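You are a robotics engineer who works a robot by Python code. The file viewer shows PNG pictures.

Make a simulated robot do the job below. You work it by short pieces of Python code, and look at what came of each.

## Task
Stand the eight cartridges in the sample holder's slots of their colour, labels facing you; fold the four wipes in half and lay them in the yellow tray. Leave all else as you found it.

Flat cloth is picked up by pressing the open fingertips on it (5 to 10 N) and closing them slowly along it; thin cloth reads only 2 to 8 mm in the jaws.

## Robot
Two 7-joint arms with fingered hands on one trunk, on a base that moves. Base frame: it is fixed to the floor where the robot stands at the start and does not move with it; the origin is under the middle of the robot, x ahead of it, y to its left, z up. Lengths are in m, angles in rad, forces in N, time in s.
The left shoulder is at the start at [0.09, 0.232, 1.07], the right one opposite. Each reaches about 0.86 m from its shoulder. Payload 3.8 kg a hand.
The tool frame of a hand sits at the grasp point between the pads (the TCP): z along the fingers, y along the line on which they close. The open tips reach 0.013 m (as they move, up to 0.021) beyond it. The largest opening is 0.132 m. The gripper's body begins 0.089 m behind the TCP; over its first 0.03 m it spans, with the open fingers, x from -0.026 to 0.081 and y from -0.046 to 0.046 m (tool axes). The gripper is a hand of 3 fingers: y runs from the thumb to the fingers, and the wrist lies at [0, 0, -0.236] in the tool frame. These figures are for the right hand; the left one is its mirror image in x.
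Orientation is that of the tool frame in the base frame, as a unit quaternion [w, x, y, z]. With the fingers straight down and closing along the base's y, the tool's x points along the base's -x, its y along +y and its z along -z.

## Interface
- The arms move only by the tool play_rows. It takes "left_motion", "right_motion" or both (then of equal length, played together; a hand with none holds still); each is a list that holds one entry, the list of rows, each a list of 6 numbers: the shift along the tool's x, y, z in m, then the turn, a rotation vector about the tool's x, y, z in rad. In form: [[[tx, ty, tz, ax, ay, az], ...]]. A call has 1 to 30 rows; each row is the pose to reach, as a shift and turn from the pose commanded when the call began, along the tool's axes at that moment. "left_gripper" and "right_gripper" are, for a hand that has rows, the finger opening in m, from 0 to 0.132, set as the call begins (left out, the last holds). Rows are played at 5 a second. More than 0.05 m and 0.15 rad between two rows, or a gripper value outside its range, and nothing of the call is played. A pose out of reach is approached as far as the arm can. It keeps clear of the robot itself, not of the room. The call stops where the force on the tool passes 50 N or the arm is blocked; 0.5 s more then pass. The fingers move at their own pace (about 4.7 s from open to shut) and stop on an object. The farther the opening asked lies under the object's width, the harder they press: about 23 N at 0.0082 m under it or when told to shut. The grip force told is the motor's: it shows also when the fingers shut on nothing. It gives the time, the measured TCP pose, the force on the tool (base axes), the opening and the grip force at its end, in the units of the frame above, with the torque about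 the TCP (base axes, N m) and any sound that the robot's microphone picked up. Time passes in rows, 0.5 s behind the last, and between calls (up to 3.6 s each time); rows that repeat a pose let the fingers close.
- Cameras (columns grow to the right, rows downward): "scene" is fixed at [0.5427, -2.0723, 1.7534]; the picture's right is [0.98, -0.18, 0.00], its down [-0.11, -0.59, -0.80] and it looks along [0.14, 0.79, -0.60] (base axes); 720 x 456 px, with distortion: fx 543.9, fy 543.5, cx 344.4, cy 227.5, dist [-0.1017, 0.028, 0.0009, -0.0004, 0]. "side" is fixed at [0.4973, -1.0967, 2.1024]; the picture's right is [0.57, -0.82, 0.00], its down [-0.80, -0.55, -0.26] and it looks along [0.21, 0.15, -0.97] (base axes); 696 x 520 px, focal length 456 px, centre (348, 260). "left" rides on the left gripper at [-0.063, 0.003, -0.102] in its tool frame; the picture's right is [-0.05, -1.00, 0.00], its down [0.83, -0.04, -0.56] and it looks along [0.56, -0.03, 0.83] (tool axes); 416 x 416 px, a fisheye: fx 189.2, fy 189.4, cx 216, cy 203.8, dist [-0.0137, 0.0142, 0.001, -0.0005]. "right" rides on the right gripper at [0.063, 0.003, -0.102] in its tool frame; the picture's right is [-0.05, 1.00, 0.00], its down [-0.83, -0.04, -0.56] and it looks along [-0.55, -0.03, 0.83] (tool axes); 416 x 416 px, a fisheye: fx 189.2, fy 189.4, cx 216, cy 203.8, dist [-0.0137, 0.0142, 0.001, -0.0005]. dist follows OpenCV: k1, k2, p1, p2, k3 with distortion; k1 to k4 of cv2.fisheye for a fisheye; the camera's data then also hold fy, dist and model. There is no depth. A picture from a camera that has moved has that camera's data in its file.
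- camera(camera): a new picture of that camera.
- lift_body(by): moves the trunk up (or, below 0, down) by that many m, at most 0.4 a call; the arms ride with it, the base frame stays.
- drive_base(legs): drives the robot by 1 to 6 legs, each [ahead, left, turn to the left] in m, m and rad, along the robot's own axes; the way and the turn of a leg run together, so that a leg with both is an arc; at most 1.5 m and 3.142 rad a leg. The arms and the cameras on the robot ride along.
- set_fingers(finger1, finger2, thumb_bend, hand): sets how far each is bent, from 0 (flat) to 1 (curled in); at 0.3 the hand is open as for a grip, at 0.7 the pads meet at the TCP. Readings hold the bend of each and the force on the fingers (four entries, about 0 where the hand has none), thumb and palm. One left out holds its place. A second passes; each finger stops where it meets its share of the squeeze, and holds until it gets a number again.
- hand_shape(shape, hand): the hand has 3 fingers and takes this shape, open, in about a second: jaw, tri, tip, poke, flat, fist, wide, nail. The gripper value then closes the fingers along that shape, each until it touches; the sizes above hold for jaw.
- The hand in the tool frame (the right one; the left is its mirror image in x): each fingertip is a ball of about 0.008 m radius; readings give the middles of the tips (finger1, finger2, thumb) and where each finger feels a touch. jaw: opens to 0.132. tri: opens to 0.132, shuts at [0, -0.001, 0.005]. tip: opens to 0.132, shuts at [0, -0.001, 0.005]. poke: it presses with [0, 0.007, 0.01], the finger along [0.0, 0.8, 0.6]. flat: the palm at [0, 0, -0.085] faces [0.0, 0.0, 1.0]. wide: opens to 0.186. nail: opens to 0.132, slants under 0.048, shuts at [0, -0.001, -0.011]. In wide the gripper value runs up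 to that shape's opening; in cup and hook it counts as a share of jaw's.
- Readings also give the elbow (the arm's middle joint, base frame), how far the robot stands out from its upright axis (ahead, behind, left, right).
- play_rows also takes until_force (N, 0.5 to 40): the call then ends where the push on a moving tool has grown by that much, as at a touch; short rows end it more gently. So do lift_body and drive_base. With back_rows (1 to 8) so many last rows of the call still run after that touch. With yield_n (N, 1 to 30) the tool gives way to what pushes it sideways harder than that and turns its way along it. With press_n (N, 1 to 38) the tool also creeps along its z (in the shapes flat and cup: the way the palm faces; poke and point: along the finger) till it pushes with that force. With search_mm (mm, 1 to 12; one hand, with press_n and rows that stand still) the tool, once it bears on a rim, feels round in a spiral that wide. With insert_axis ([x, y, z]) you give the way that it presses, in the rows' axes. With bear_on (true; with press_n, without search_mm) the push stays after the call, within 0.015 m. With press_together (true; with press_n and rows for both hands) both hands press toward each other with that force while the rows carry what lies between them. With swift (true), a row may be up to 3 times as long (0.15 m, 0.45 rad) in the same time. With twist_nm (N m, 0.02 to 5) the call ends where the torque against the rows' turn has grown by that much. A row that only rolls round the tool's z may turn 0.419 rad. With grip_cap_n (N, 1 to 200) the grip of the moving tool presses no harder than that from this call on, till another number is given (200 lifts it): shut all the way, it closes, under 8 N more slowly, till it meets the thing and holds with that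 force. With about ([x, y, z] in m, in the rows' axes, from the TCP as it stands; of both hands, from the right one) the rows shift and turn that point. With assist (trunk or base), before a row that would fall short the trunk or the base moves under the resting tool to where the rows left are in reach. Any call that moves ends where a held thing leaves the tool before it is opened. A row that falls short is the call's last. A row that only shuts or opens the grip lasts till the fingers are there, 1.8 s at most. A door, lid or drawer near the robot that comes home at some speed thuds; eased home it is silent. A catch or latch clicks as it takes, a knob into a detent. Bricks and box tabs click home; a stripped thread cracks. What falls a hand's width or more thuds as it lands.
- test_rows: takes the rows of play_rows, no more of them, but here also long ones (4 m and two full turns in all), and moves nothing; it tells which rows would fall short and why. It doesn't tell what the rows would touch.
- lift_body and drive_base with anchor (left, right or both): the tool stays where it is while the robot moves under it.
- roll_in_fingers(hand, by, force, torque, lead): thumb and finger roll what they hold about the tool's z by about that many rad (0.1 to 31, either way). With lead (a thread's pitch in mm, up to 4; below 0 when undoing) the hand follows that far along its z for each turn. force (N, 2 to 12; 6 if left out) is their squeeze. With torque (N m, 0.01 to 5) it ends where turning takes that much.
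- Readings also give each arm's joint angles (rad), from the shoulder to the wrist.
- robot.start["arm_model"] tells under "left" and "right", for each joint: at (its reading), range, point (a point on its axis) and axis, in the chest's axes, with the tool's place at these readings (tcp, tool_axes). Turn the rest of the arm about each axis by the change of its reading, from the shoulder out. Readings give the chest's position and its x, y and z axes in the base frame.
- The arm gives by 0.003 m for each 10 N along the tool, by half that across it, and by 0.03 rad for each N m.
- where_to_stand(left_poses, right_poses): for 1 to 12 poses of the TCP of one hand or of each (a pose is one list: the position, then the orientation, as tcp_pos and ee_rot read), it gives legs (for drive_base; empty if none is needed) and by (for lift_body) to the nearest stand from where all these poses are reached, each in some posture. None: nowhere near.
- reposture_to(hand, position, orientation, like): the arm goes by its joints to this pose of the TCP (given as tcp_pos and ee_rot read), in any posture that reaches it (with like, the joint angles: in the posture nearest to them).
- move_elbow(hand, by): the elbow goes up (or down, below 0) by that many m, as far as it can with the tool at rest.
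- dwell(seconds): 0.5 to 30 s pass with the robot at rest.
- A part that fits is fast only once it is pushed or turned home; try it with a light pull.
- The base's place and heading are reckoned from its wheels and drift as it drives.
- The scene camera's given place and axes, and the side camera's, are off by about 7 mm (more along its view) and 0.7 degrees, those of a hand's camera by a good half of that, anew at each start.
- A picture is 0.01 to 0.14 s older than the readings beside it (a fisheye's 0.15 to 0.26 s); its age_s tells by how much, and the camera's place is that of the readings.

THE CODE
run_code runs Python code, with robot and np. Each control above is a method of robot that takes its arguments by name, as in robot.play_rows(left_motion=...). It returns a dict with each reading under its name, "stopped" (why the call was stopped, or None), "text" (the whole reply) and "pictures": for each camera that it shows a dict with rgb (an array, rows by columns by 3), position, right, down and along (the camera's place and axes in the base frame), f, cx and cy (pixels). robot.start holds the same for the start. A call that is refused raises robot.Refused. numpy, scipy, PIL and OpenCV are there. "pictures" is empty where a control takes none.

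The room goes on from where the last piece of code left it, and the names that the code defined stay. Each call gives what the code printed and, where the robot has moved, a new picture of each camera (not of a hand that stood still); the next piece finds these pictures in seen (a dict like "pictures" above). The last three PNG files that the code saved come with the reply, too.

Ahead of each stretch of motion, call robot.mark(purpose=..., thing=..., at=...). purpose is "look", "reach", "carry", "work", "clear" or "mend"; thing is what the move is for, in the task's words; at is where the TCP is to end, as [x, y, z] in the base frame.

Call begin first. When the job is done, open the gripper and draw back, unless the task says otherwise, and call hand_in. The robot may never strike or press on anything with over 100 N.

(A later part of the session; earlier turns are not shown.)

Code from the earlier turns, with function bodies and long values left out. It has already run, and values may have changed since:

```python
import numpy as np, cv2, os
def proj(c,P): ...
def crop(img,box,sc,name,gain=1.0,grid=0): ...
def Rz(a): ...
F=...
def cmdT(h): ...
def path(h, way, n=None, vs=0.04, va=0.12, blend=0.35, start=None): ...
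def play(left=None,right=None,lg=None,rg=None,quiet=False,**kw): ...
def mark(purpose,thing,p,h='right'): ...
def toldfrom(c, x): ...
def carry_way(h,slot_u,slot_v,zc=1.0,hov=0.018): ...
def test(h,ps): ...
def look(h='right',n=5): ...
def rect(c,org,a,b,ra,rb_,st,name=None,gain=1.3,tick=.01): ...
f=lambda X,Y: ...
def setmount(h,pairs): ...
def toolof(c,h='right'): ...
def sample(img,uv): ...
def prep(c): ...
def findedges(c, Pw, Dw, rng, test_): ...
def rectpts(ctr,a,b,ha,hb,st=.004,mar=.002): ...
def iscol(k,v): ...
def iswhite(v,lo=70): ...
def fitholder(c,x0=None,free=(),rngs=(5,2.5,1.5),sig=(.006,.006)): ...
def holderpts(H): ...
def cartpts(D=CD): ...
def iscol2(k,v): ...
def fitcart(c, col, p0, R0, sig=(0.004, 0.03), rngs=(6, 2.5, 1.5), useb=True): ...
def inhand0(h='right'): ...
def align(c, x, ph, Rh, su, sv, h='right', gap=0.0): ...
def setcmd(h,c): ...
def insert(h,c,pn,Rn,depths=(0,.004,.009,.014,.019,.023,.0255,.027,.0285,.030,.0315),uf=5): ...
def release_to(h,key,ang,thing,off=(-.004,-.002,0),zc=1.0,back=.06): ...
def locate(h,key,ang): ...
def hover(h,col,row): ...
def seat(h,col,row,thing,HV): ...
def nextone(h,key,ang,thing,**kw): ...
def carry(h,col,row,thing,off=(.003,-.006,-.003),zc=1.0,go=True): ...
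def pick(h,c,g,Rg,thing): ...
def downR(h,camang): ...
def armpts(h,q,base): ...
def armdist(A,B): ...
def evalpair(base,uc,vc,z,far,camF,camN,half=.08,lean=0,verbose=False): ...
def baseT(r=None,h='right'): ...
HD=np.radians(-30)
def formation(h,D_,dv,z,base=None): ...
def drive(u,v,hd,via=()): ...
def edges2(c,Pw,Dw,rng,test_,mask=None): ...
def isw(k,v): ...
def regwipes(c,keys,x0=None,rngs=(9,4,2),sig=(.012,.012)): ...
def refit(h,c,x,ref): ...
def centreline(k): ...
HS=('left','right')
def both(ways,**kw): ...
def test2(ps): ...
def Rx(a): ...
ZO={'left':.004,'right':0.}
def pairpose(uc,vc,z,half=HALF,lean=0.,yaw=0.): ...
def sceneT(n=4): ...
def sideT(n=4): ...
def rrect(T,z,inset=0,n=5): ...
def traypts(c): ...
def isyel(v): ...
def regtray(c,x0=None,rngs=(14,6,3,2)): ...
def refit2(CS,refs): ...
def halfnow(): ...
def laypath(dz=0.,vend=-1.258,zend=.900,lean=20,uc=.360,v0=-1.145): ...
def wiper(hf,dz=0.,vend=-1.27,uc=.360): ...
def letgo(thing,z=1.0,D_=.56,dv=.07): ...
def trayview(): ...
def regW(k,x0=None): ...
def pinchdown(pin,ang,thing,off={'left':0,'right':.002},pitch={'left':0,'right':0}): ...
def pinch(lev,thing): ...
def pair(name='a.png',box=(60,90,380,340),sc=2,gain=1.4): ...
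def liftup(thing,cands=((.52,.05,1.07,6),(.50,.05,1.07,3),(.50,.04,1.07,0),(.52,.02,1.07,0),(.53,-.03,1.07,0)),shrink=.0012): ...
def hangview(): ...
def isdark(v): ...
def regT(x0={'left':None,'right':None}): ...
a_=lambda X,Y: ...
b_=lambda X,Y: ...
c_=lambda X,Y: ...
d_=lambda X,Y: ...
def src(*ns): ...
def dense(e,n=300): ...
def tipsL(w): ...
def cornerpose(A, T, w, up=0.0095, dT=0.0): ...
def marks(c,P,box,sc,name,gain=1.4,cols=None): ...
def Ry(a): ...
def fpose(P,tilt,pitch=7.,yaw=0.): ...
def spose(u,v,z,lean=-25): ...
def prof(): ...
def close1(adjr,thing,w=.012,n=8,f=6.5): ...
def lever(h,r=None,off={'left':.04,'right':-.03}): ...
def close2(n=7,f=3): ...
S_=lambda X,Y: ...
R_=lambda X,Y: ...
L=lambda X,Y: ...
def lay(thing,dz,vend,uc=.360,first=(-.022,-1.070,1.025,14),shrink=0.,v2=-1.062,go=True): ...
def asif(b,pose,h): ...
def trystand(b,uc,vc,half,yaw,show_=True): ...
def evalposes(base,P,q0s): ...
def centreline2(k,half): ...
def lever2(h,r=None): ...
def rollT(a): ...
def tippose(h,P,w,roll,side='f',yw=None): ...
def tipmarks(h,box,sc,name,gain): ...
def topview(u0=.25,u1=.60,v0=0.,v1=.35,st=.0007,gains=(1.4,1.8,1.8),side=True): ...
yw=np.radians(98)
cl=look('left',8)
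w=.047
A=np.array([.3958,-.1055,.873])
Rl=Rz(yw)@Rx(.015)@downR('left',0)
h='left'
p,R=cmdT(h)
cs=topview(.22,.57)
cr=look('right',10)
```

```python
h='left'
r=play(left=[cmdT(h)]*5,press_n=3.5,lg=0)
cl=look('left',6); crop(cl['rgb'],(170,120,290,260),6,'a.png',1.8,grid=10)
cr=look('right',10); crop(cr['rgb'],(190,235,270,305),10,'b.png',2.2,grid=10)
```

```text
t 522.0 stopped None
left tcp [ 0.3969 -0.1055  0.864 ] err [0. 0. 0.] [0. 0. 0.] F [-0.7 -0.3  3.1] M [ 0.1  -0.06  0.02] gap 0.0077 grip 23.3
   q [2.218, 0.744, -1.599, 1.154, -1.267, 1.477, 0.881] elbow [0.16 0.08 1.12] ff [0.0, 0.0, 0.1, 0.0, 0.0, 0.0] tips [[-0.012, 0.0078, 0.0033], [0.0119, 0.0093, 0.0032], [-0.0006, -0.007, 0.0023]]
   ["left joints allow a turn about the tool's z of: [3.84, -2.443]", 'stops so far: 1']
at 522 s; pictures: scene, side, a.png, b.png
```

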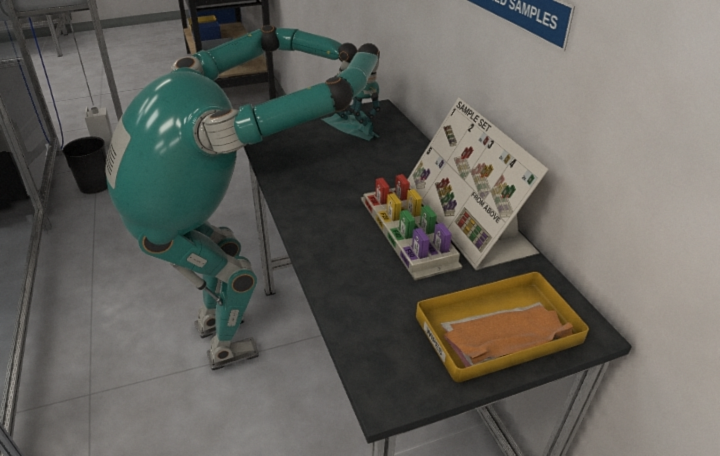

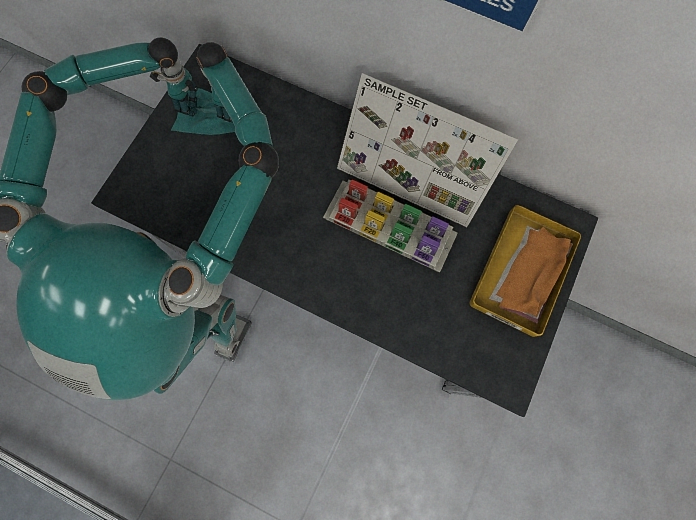

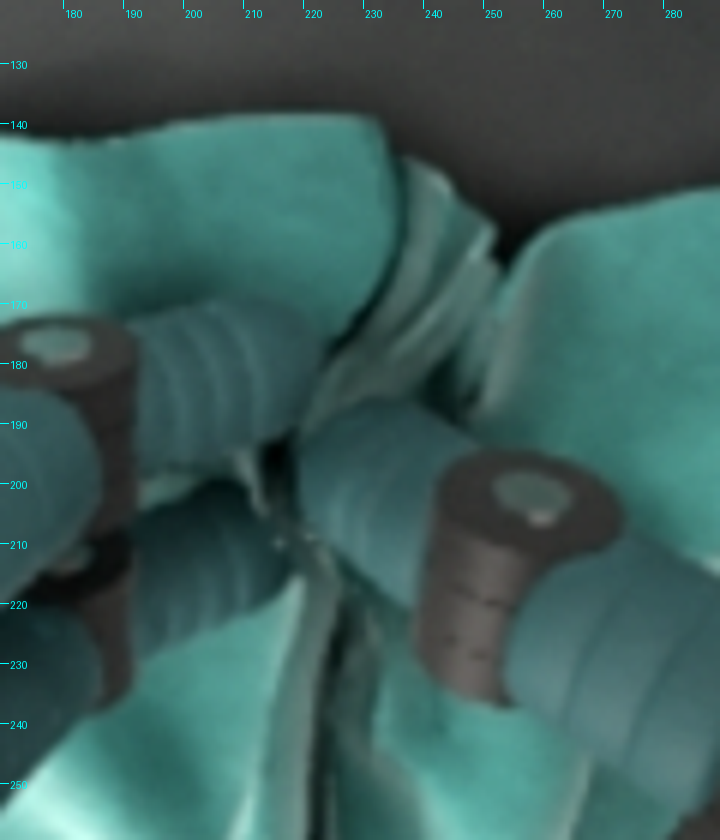

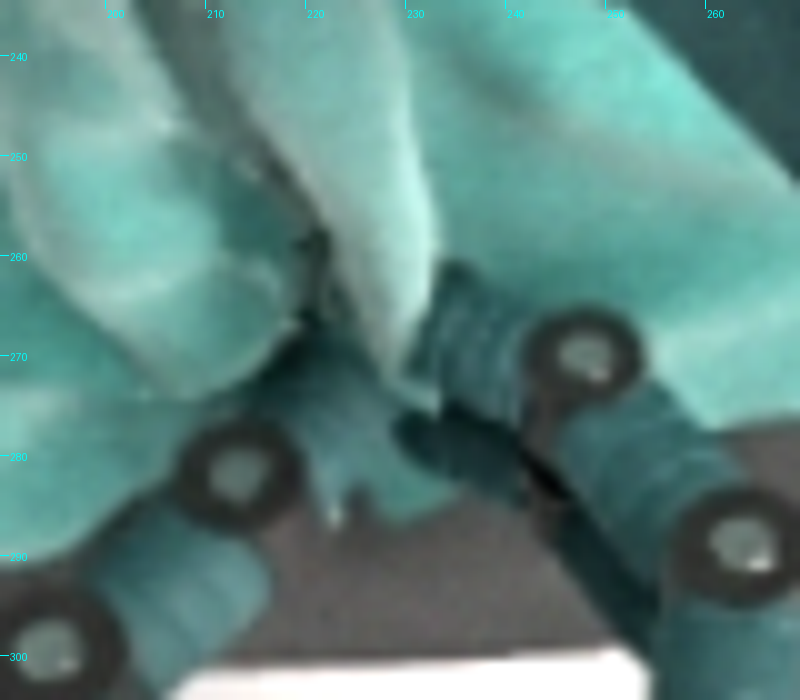

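```python
pl,Rl=cmdT('left'); pr_,Rr=cmdT('right')
yaw=np.radians(95)
RL=Rz(yaw)@Rx(.01)@downR('left',0); RR=Rz(yaw)@Rx(.01)@downR('right',180)
eL=np.array([.400,-.098,.931]); eR=np.array([.414,-.260,.927])
ps={'left':path('left',[(np.array([.398,-.101,.900]),Rl),(eL,RL)],n=9),'right':[(pr_,Rr)]*4+path('right',[(eR,RR)],n=5)}
print([round(np.linalg.norm(a[0]-[0,0,.004]-b[0]),4) for a,b in zip(ps['left'],ps['right'])])
mark('work','teal wipe',eL,'left'); r=play(**ps)
cs=topview(.22,.57); pair('b.png',(100,80,340,330),3,1.6)
c=sceneT(4); crop(c['rgb'],(315,80,415,155),9,'c.png',1.8,grid=10)
```

```text
[np.float64(0.1591), np.float64(0.1582), np.float64(0.1578), np.float64(0.1578), np.float64(0.1585), np.float64(0.1597), np.float64(0.161), np.float64(0.1622), np.float64(0.1626)]
t 524.2 stopped None
left tcp [ 0.4006 -0.0977  0.9299] err [ 0.0006  0.0003 -0.0011] [ 0.005 -0.     0.002] F [-0.5 -1.  -0.3] M [ 0.09 -0.09  0.02] gap 0.0051 grip 23.2
   q [2.306, 0.752, -1.562, 1.077, -1.236, 1.602, 0.789] elbow [0.16 0.07 1.15] ff [0.0, 0.1, 0.1, 0.0, 0.1, 0.1] tips [[-0.0118, 0.0071, 0.0042], [0.0125, 0.0065, 0.0018], [-0.0002, -0.0056, 0.002]]
right tcp [ 0.4143 -0.2611  0.9259] err [ 0.0003 -0.0011 -0.0011] [-0.     0.003 -0.001] F [-0.1  0.2  0.1] M [ 0.04 -0.02 -0.01] gap 0.004 grip 22.8
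   q [2.234, 0.757, -1.428, 1.136, -1.332, 1.646, 0.894] elbow [ 0.23 -0.49  1.14] ff [0.1, 0.1, 0.0, 0.0, 0.0, 0.1] tips [[0.0126, 0.0064, 0.004], [-0.0119, 0.0049, 0.0039], [0.0, -0.0073, 0.0017]]
   ["left joints allow a turn about the tool's z of: [3.665, -2.269]", "right joints allow a turn about the tool's z of: [2.094, -3.84]", 'stops so far: 1']
at 524 s; pictures: scene, right, left, side, a.png, b.png, c.png
```

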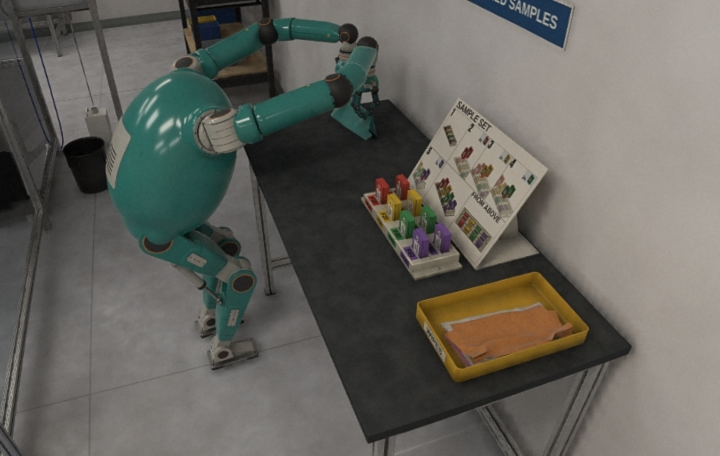

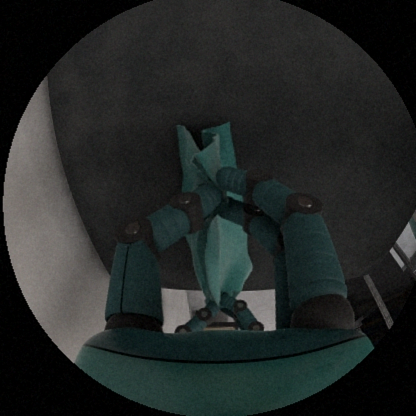

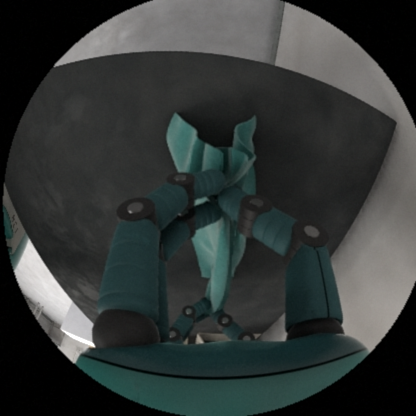

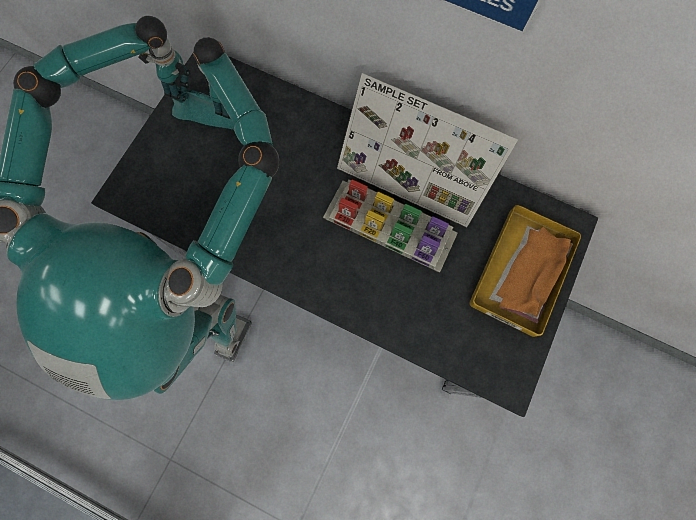

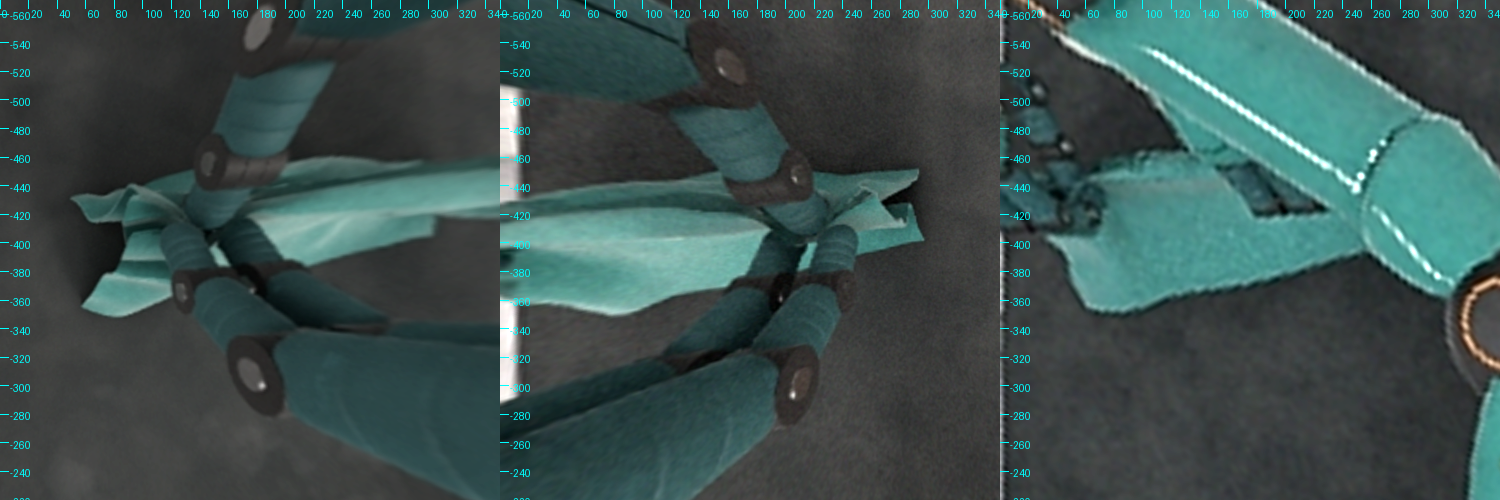

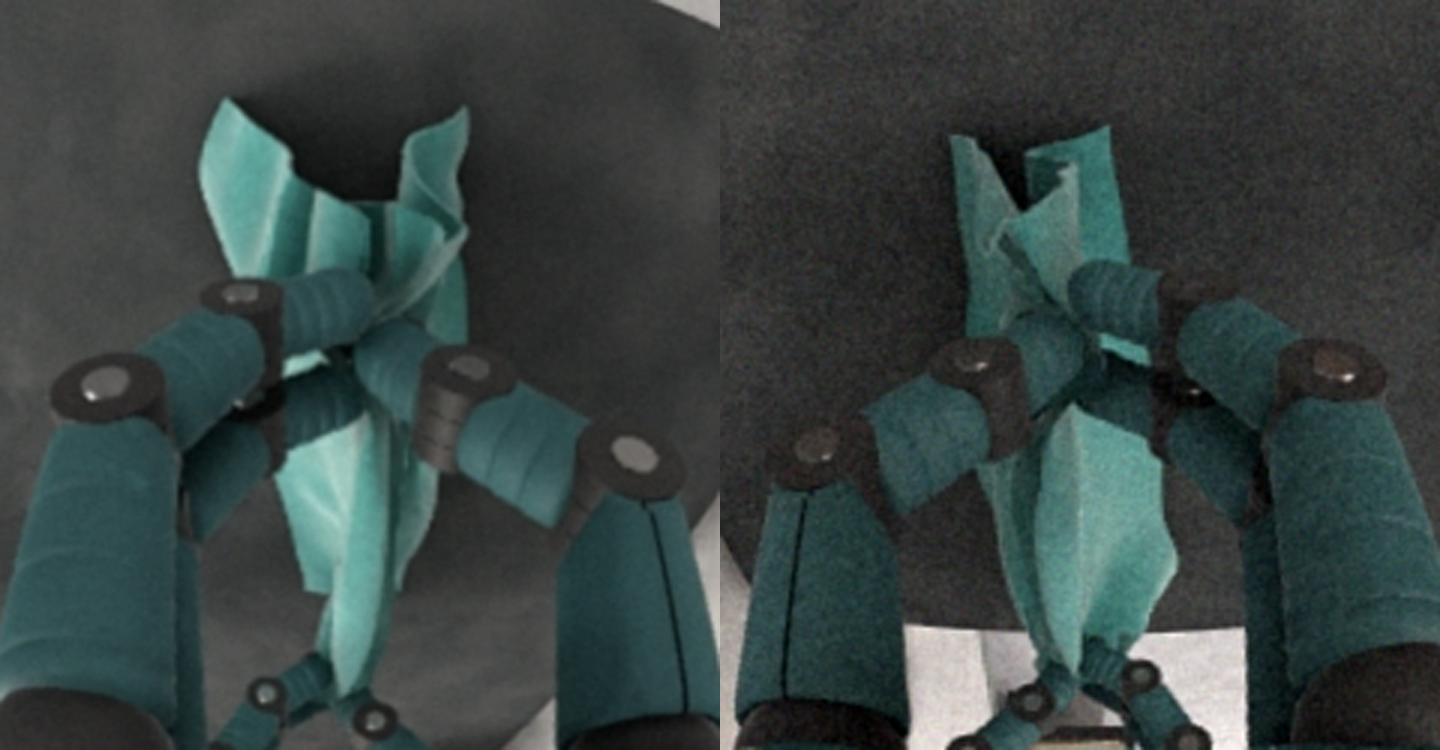

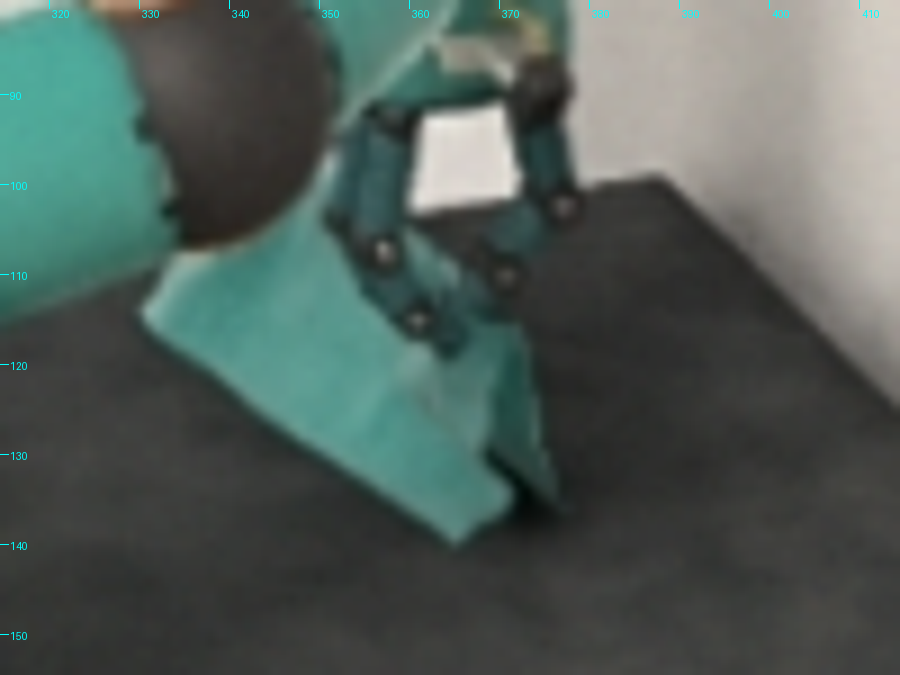

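```python
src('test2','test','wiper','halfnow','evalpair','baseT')
b=baseT(); hf=halfnow(); print(b,hf)
pl,pr_=cmdT('left')[0],cmdT('right')[0]; mid=(pl+pr_)/2; d=pl-pr_; yw0=np.arctan2(d[1],d[0]); print(np.degrees(yw0))
def carrypath(D_,phi,rel,z,ln,hf):
    e=np.array([b[0],b[1],0])+Rz(b[2]+np.radians(phi))@[D_,0,0]; ye=b[2]+np.radians(rel)
    W_=[pairpose(mid[0],mid[1],.965,hf,.01,yw0),pairpose(mid[0]+.4*(e[0]-mid[0]),mid[1]+.4*(e[1]-mid[1]),1.03,hf,np.radians(ln)*.4,yw0+.35*(ye-yw0)),pairpose(e[0],e[1],z,hf,np.radians(ln),ye)]
    return both({h:[w[h] for w in W_] for h in HS},vs=.019,va=.075,blend=.7),e
for args in [(.52,14,30,1.075,4),(.52,14,45,1.075,4),(.52,14,55,1.075,2)]:
    ps,e=carrypath(*args,hf); print(args,e.round(3),len(ps['left']),test2(ps), np.round([min(np.linalg.norm(a[0]-[0,0,.004]-b_[0]) for a,b_ in zip(ps['left'],ps['right'])),max(np.linalg.norm(a[0]-[0,0,.004]-b_[0]) for a,b_ in zip(ps['left'],ps['right']))],4))
```

```text
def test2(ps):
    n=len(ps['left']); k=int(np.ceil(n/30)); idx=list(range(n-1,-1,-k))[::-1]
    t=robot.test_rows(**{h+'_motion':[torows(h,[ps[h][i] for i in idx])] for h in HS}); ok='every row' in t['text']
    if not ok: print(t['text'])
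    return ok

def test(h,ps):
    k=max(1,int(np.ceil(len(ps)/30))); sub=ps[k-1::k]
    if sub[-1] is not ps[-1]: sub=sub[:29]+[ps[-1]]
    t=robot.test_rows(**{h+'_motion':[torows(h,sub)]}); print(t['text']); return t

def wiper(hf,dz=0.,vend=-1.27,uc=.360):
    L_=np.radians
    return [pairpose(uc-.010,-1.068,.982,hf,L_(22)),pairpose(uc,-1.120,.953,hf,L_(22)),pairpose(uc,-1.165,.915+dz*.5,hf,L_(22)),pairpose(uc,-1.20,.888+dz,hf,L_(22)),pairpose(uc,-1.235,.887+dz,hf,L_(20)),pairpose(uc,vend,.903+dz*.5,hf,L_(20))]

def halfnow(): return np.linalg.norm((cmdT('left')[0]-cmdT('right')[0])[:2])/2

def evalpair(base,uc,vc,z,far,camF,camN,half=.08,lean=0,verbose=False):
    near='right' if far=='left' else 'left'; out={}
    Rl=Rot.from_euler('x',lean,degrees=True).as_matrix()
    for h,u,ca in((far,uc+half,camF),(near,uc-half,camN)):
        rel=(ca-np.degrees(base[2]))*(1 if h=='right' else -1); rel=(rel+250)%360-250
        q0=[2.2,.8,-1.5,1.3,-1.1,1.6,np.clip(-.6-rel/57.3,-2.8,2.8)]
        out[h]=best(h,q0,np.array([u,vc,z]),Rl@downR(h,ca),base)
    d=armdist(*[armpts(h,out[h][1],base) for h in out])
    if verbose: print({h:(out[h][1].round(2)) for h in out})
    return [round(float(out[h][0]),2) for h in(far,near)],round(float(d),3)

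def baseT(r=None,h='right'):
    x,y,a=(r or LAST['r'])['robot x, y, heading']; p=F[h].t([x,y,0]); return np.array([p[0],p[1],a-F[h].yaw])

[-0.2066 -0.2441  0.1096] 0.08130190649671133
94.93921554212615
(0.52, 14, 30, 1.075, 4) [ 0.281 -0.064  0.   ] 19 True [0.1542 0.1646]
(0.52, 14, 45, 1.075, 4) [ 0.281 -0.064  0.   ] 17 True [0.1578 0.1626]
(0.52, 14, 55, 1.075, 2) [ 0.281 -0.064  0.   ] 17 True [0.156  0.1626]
at 524 s; pictures: scene, side
```

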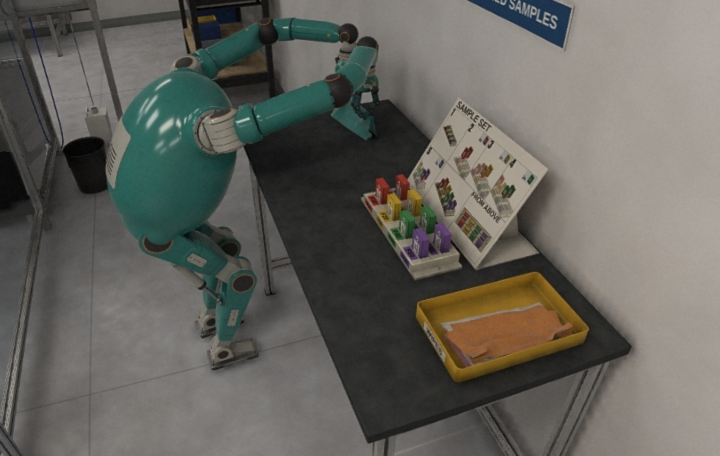

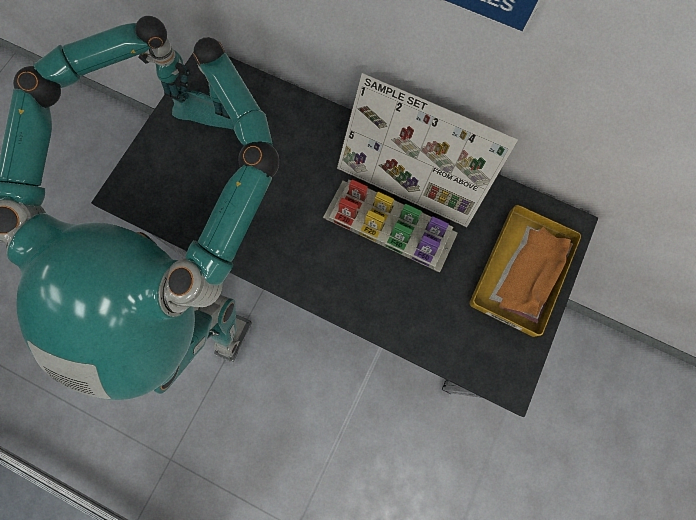

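```python
def pairpath(W,hf,vs=.019,va=.075,blend=.7,n=None,hf_end=None):
    # W: list of (uc,vc,z,lean,yaw); first entry is the start
    P=[(np.array(w[:3],float),Rz(w[4])@Rx(w[3])) for w in W]
    cen=path('left',P[1:],n=n,vs=vs,va=va,blend=blend,start=P[0]); out={h:[] for h in HS}
    for i,(p,R) in enumerate(cen):
        q=hf+((hf_end or hf)-hf)*(i+1)/len(cen)
        for h,sg in(('left',1),('right',-1)): out[h].append((p+[0,0,ZO[h]]+R@np.array([sg*q,0,0]),R@downR(h,0 if h=='left' else 180)))
    return out
def tobase(ps,Bf,Bn):
    Q=Rz(Bn[2]-Bf[2]); return {h:[(np.r_[Bn[:2],0]+Q@(p-np.r_[Bf[:2],0]),Q@R) for p,R in ps[h]] for h in HS}
L_=np.radians
def laypts(uc,dz,vend): return [(uc-.012,-1.085,.985,L_(16),0),(uc,-1.130,.955,L_(20),0),(uc,-1.172,.915+dz*.5,L_(22),0),(uc,-1.205,.888+dz,L_(22),0),(uc,vend,.885+dz,L_(20),0)]
for phi,vb in [(16,-.935),(19,-.96),(22,-.99)]:
    e=np.array([b[0],b[1],0])+Rz(b[2]+L_(phi))@[.53,0,0]; ye=b[2]-HD
    W=[(mid[0],mid[1],mid[2]-.002,.01,yw0),(mid[0],mid[1],.965,.01,yw0),(mid[0]+.4*(e[0]-mid[0]),mid[1]+.4*(e[1]-mid[1]),1.03,L_(2),yw0+.35*(ye-yw0)),(e[0],e[1],1.075,L_(5),ye)]
    ps=pairpath(W,hf)
    Bf=np.array([-.218,vb,HD]); e2=np.r_[Bf[:2],0]+Rz(HD+L_(phi))@[.53,0,0]
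    pl_=tobase(pairpath([(e2[0],e2[1],1.075,L_(5),0)]+laypts(.366,.018,-1.245),hf,vs=.03),Bf,b)
    allp={h:ps[h][1::2]+[ps[h][-1]]+pl_[h] for h in HS}
    print(phi,vb,e.round(3),e2.round(3),len(allp['left']),test2(allp))
    print('   ',[evalpair(Bf,.366,v_,z_,'left',0,180,hf,ln) for v_,z_,ln in[(-1.085,.985,16),(-1.205,.906,22),(-1.245,.903,20)]])
print([evalpair(np.array([-.218,-1.13,HD]),.366,v_,z_,'left',0,180,hf,ln) for v_,z_,ln in[(-1.085,.985,16),(-1.205,.906,22),(-1.245,.903,20)]])
```

```text
left hand would fall short: row 16, 17, 18, 19, 20, 21, 22 (row 16: the arm is stretched; short by 0.02 m and 0.035 rad; no clear posture reaches the last pose from here; it does with the base 0.2 m ahead and 0.0 to the left; with assist the robot looks for a place from which the rows are in reach)
left fingertips at the last pose, as now bent (base frame): [[0.995, -0.207, 0.907], [0.978, -0.224, 0.908], [0.995, -0.225, 0.905]]
right fingertips at the last pose, as now bent (base frame): [[0.857, -0.344, 0.9], [0.875, -0.328, 0.9], [0.875, -0.345, 0.897]]
16 -0.935 [ 0.284 -0.043  0.   ] [ 0.296 -1.063  0.   ] 22 False
    [([0.21, 0.52], 0.106), ([-1.0, 0.66], 0.11), ([-1.0, 0.65], 0.113)]
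left hand would fall short: row 17, 18, 19, 20, 21, 22 (row 17: the arm is stretched; short by 0.028 m and 0.035 rad; no clear posture reaches the last pose from here; it does with the base 0.2 m ahead and 0.0 to the left; with assist the robot looks for a place from which the rows are in reach)
left fingertips at the last pose, as now bent (base frame): [[0.977, -0.189, 0.907], [0.96, -0.206, 0.908], [0.978, -0.207, 0.905]]
right fingertips at the last pose, as now bent (base frame): [[0.84, -0.326, 0.9], [0.858, -0.31, 0.9], [0.857, -0.327, 0.897]]
19 -0.96 [ 0.273 -0.018  0.   ] [ 0.302 -1.061  0.   ] 22 False
    [([0.27, 0.52], 0.115), ([-1.0, 0.67], 0.106), ([-1.0, 0.65], 0.112)]
left hand would fall short: row 18, 19, 20, 21, 22 (row 18: the arm is stretched; short by 0.024 m and 0.017 rad; no clear posture reaches the last pose from here; it does with the base 0.2 m ahead and 0.0 to the left; it does with the tool turned by [-0.017, -0.506, -0.122] rad about the base axes; with assist the robot looks for a place from which the rows are in reach)
left fingertips at the last pose, as now bent (base frame): [[0.956, -0.168, 0.907], [0.939, -0.185, 0.908], [0.957, -0.185, 0.905]]
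right fingertips at the last pose, as now bent (base frame): [[0.819, -0.304, 0.9], [0.837, -0.288, 0.9], [0.837, -0.305, 0.898]]
22 -0.99 [0.26  0.007 0.   ] [ 0.307 -1.064  0.   ] 22 False
    [([0.32, 0.51], 0.119), ([-1.0, 0.68], 0.101), ([-1.0, 0.66], 0.108)]
[([0.31, 0.4], 0.123), ([0.36, 0.7], 0.131), ([0.36, 0.67], 0.125)]
at 524 s; pictures: scene, side
```

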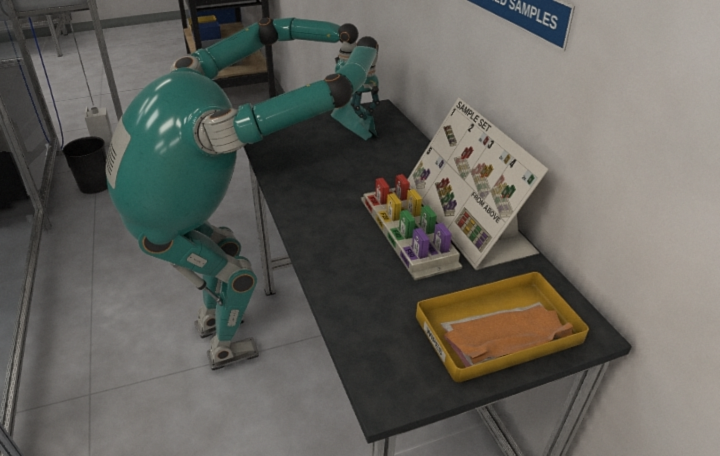

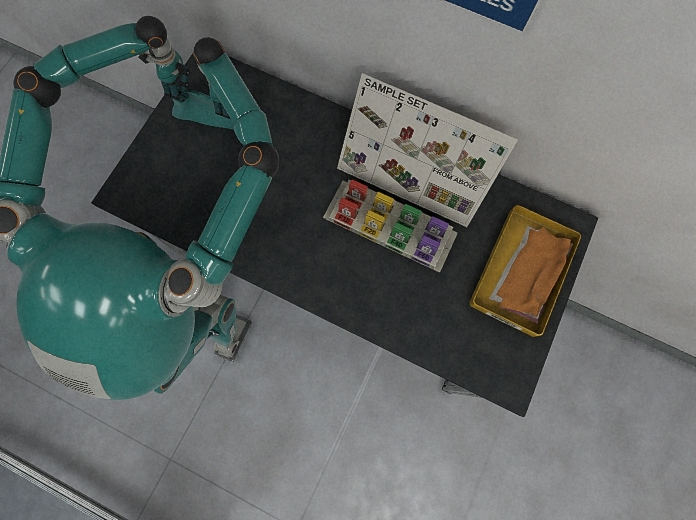

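```python
a=b[2]-HD; e=np.array([b[0],b[1],0])+Rz(a)@[.52,.04,0]
W=[(mid[0],mid[1],mid[2]-.002,.01,yw0),(mid[0]-.005,mid[1],.975,.01,yw0),(mid[0]+.35*(e[0]-mid[0]),mid[1]+.3*(e[1]-mid[1]),1.04,L_(2),yw0+.4*(a-yw0)),(e[0],e[1],1.075,L_(6),a)]
ps=pairpath(W,hf,vs=.021,va=.075); print(len(ps['left']),e)
if test2(ps):
    mark('work','teal wipe',ps['left'][-1][0],'left'); r=play(**ps)
    pair('a.png',(100,80,340,330),3,1.5)
    c=sceneT(3); q=proj(c,np.array([[e[0],e[1],1.03]]))[0].astype(int); crop(c['rgb'],(q[0]-50,q[1]-40,q[0]+50,q[1]+40),9,'b.png',1.6,grid=10)
```

```text
22 [0.1889 0.0958 0.    ]
t 529.3 stopped None
left tcp [0.254  0.1434 1.0792] err [-0.0004 -0.0005  0.0002] [ 0.     0.011 -0.004] F [-7.7 -5.9 -0.5] M [ 0.1  -0.03 -0.02] gap 0.0048 grip 23.3
   q [2.567, 1.428, -1.592, 1.454, -1.194, 1.995, -0.466] elbow [0.01 0.23 1.21] ff [0.1, 0.0, 0.0, 0.0, 0.0, 0.0] tips [[-0.0115, 0.0067, 0.003], [0.0125, 0.0065, 0.0018], [0.0007, -0.0065, 0.001]]
right tcp [0.126  0.0472 1.074 ] err [ 0.0027 -0.0005 -0.001 ] [-0.    -0.003 -0.005] F [ 6.9  4.8 -0.1] M [ 0.1  -0.09  0.04] gap 0.0037 grip 23.1
   q [2.772, 0.045, -1.36, 0.775, -0.932, 1.698, 2.454] elbow [ 0.1  -0.26  1.23] ff [0.0, 0.0, 0.0, 0.0, 0.0, 0.1] tips [[0.0126, 0.0064, 0.004], [-0.0116, 0.0061, 0.0045], [0.0, -0.0073, 0.0017]]
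   ["left joints allow a turn about the tool's z of: [2.443, -3.491]", "right joints allow a turn about the tool's z of: [0.698, -5.411]", 'stops so far: 1']
at 533 s; pictures: scene, right, left, side, a.png, b.png
```

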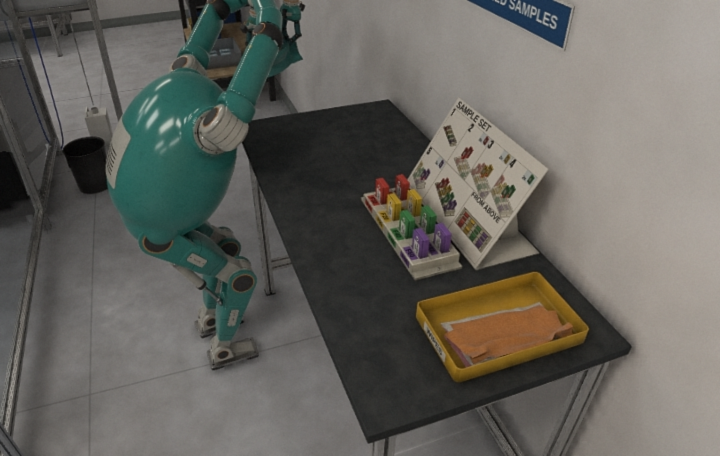

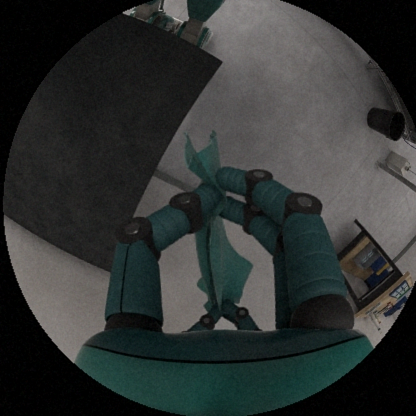

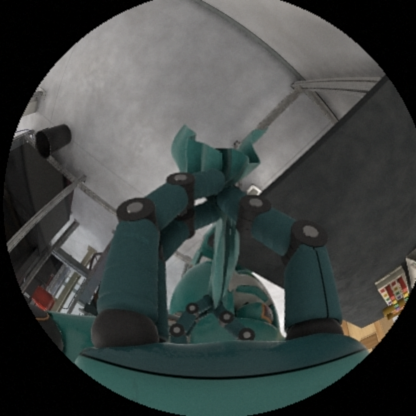

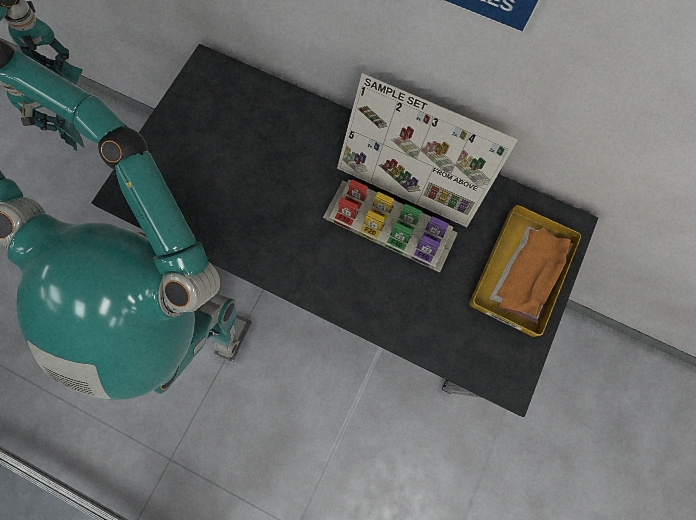

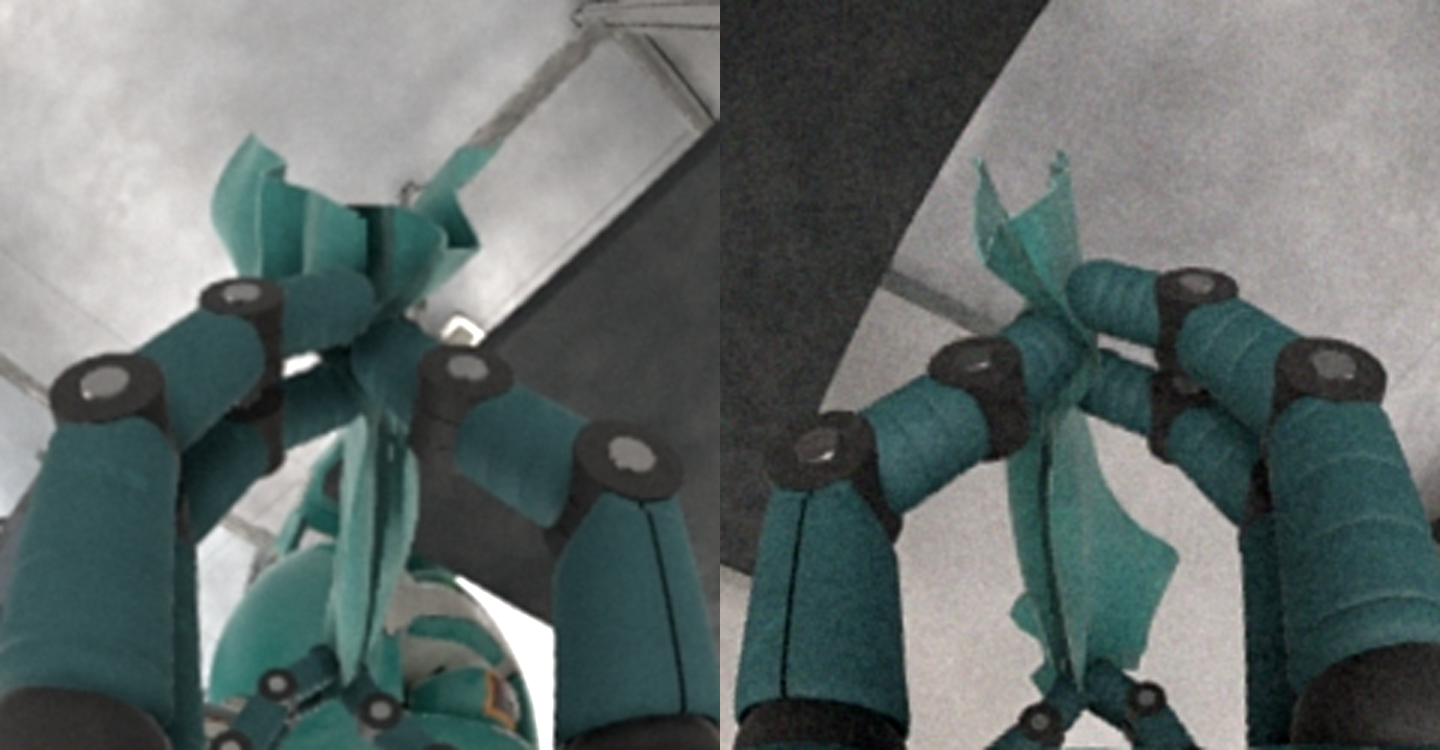

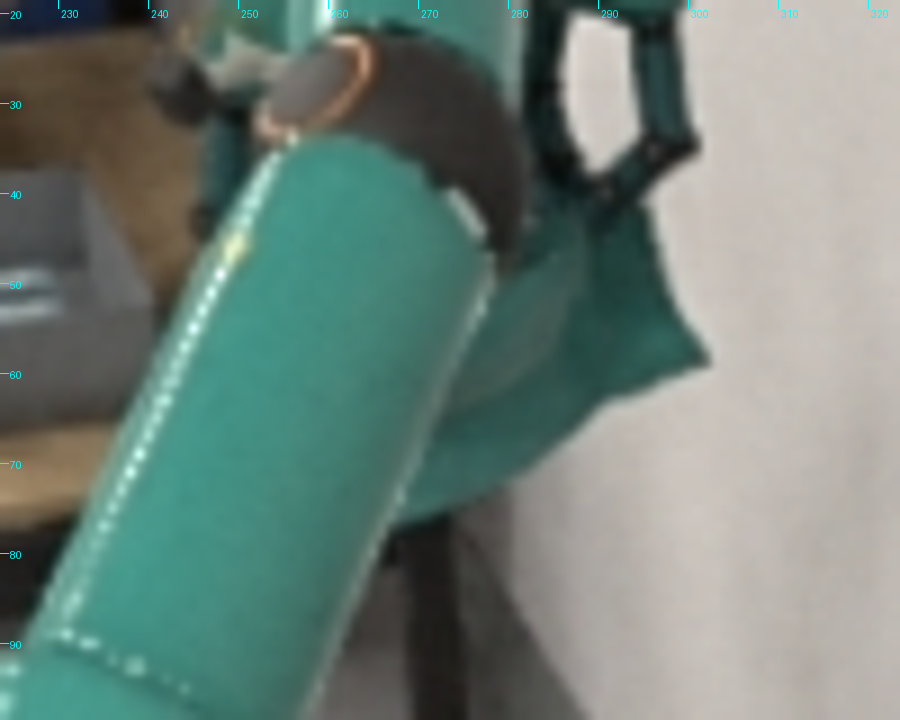

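```python
pl,Rl=cmdT('left'); pr_,Rr=cmdT('right'); d=pl-pr_; d[2]=0; d/=np.linalg.norm(d)
mark('carry','teal wipe',pl-d*.003,'left')
r=play(left=[(pl-d*.003,Rl)],right=[(pr_+d*.003,Rr)])
T_=[float((F[h].R.T@r[h+'_wrist_force'])@d) for h in HS]; print(T_)
if abs(T_[0]-T_[1])<5 and min(r[h+'_finger_gap'] for h in HS)>.002:
    mark('carry','teal wipe',np.array([.383,-1.09,1.079]),'left')
    r=drive(-.218,-1.130,HD,via=[(-.228,-.60,HD)])
pair('a.png',(100,80,340,330),3,1.5)
```

```text
t 534.8 stopped None
left tcp [0.252  0.1429 1.0791] err [-0.      0.0007  0.0001] [ 0.001  0.009 -0.005] F [-3.3 -2.9 -0.3] M [ 0.1  -0.04 -0.01] gap 0.0048 grip 22.7
   q [2.569, 1.431, -1.59, 1.464, -1.192, 1.997, -0.457] elbow [0.01 0.23 1.21] ff [0.1, 0.1, 0.1, 0.0, 0.1, 0.0] tips [[-0.0115, 0.0067, 0.003], [0.0125, 0.0065, 0.0018], [0.0007, -0.0065, 0.001]]
right tcp [0.1267 0.0486 1.0745] err [ 0.0009 -0.0009 -0.0005] [ 0.001  0.001 -0.   ] F [ 2.8  1.9 -0.5] M [ 0.04 -0.06  0.01] gap 0.0037 grip 23.2
   q [2.772, 0.035, -1.36, 0.75, -0.93, 1.707, 2.44] elbow [ 0.09 -0.26  1.23] ff [0.0, 0.1, 0.0, 0.0, 0.1, 0.0] tips [[0.0126, 0.0064, 0.004], [-0.0121, 0.0052, 0.0039], [0.0, -0.0073, 0.0017]]
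   ["left joints allow a turn about the tool's z of: [2.443, -3.491]", "right joints allow a turn about the tool's z of: [0.698, -5.411]", 'stops so far: 1']
[-4.380082825532539, 3.395644591745784]
at 536 s; pictures: scene, side, a.png
```

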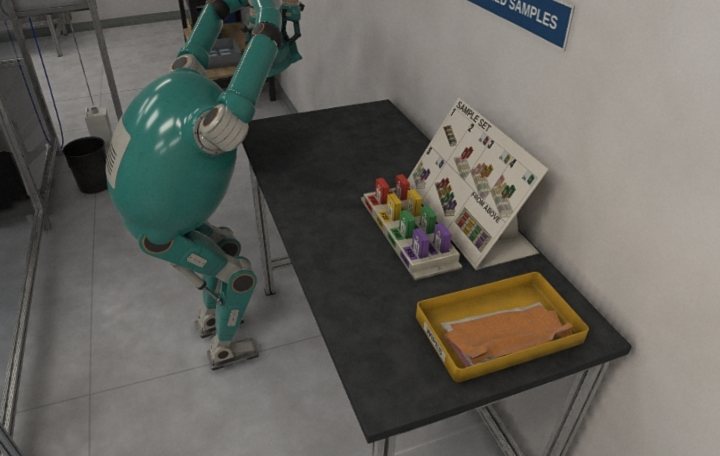

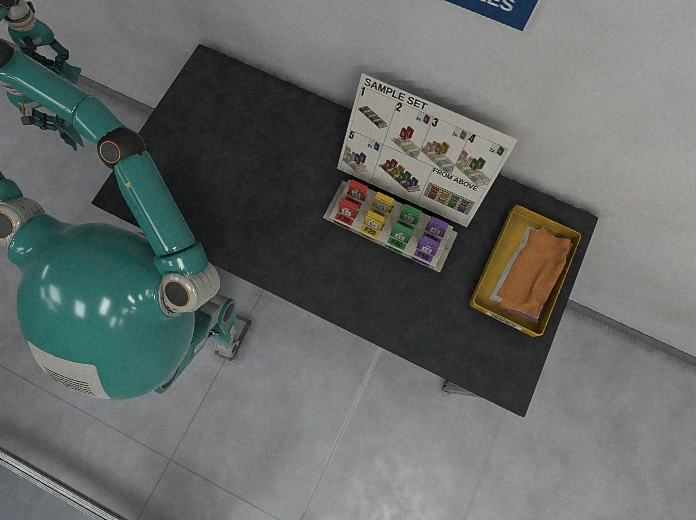

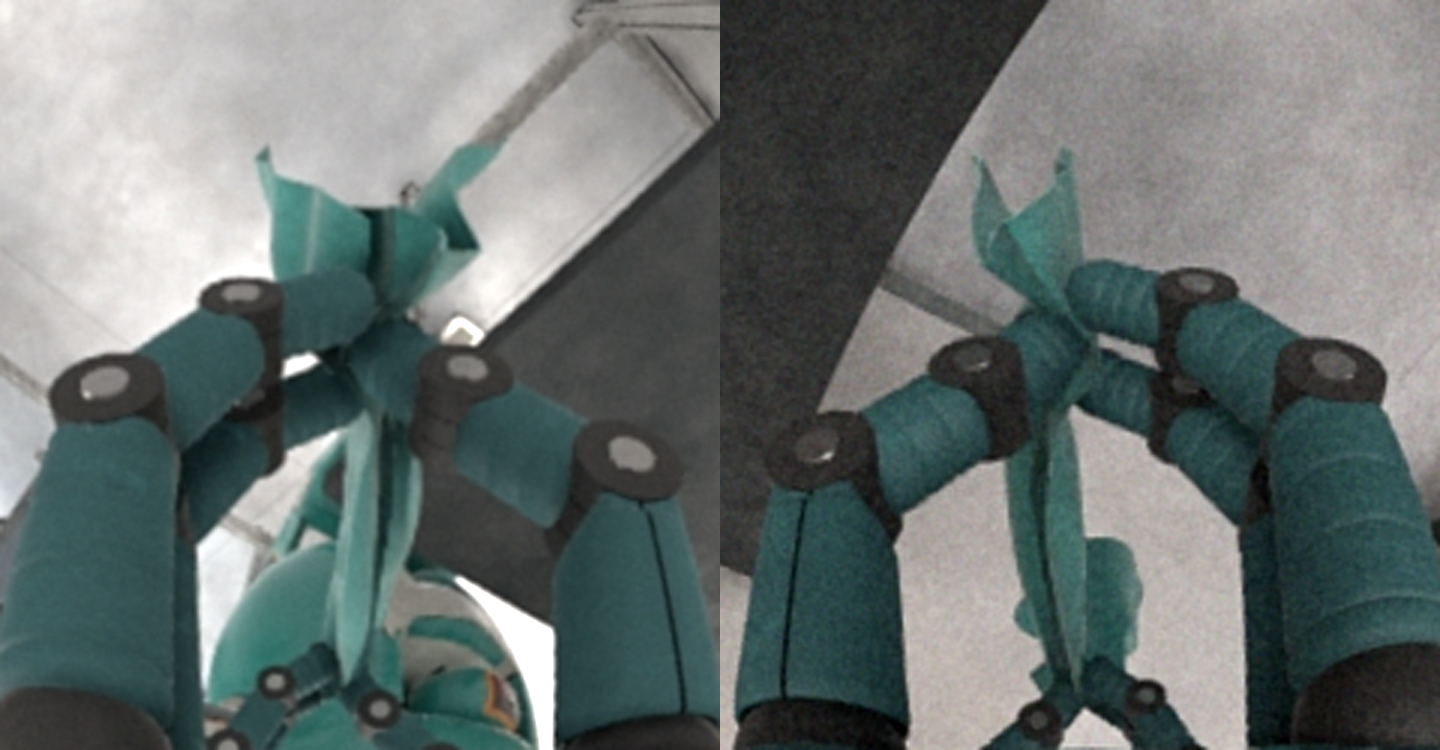

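```python
pl,Rl=cmdT('left'); pr_,Rr=cmdT('right')
mark('carry','teal wipe',np.array([.380,-1.09,1.079]),'left')
r=play(left=[(pl-d*.0028,Rl)],right=[(pr_+d*.0028,Rr)],quiet=True)
T_=[float((F[h].R.T@r[h+'_wrist_force'])@d) for h in HS]; print(T_,halfnow())
if abs(T_[0]-T_[1])<5 and min(r[h+'_finger_gap'] for h in HS)>.002:
    r=drive(-.218,-1.130,HD,via=[(-.228,-.60,HD)])
hangview()
```

```text
[-0.986248291145469, 0.003620114717426618] 0.0755019064967113
legs [[0.053, -0.359, -0.633], [0.274, -0.454, 0.0]]
t 549.6 stopped stopped in leg 2: the robot was blocked (the scanner: something stands in the base's way); the commanded pose is now the measured one
left tcp [ 0.3814 -1.0785  1.0788] err [0. 0. 0.] [0. 0. 0.] F [-1.1 -0.   0. ] M [ 0.01 -0.16  0.01] gap 0.0046 grip 23.2
   q [2.569, 1.436, -1.587, 1.48, -1.192, 1.988, -0.443] elbow [ 0.24 -0.86  1.21] ff [0.0, 0.1, 0.0, 0.1, 0.0, 0.1] tips [[-0.0126, 0.0067, 0.0043], [0.012, 0.0061, 0.0033], [0.0004, -0.0047, 0.0015]]
right tcp [ 0.2275 -1.074   1.0737] err [0. 0. 0.] [0. 0. 0.] F [-0.5  0.3  0.1] M [-0.04 -0.13 -0.01] gap 0.0037 grip 23.2
   q [2.772, 0.023, -1.361, 0.726, -0.932, 1.712, 2.424] elbow [ 0.02 -1.29  1.23] ff [0.0, 0.0, 0.1, 0.0, 0.0, 0.0] tips [[0.0126, 0.0064, 0.004], [-0.0121, 0.0052, 0.0039], [0.0, -0.0073, 0.0017]]
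   ['stops so far: 2', "stopped in leg 2: the robot was blocked (the scanner: something stands in the base's way); the commanded pose is now the measured one"]
base [-0.2161 -1.1142 -0.5294]
at 550 s; pictures: scene, right, left, side, b.png, a.png
```

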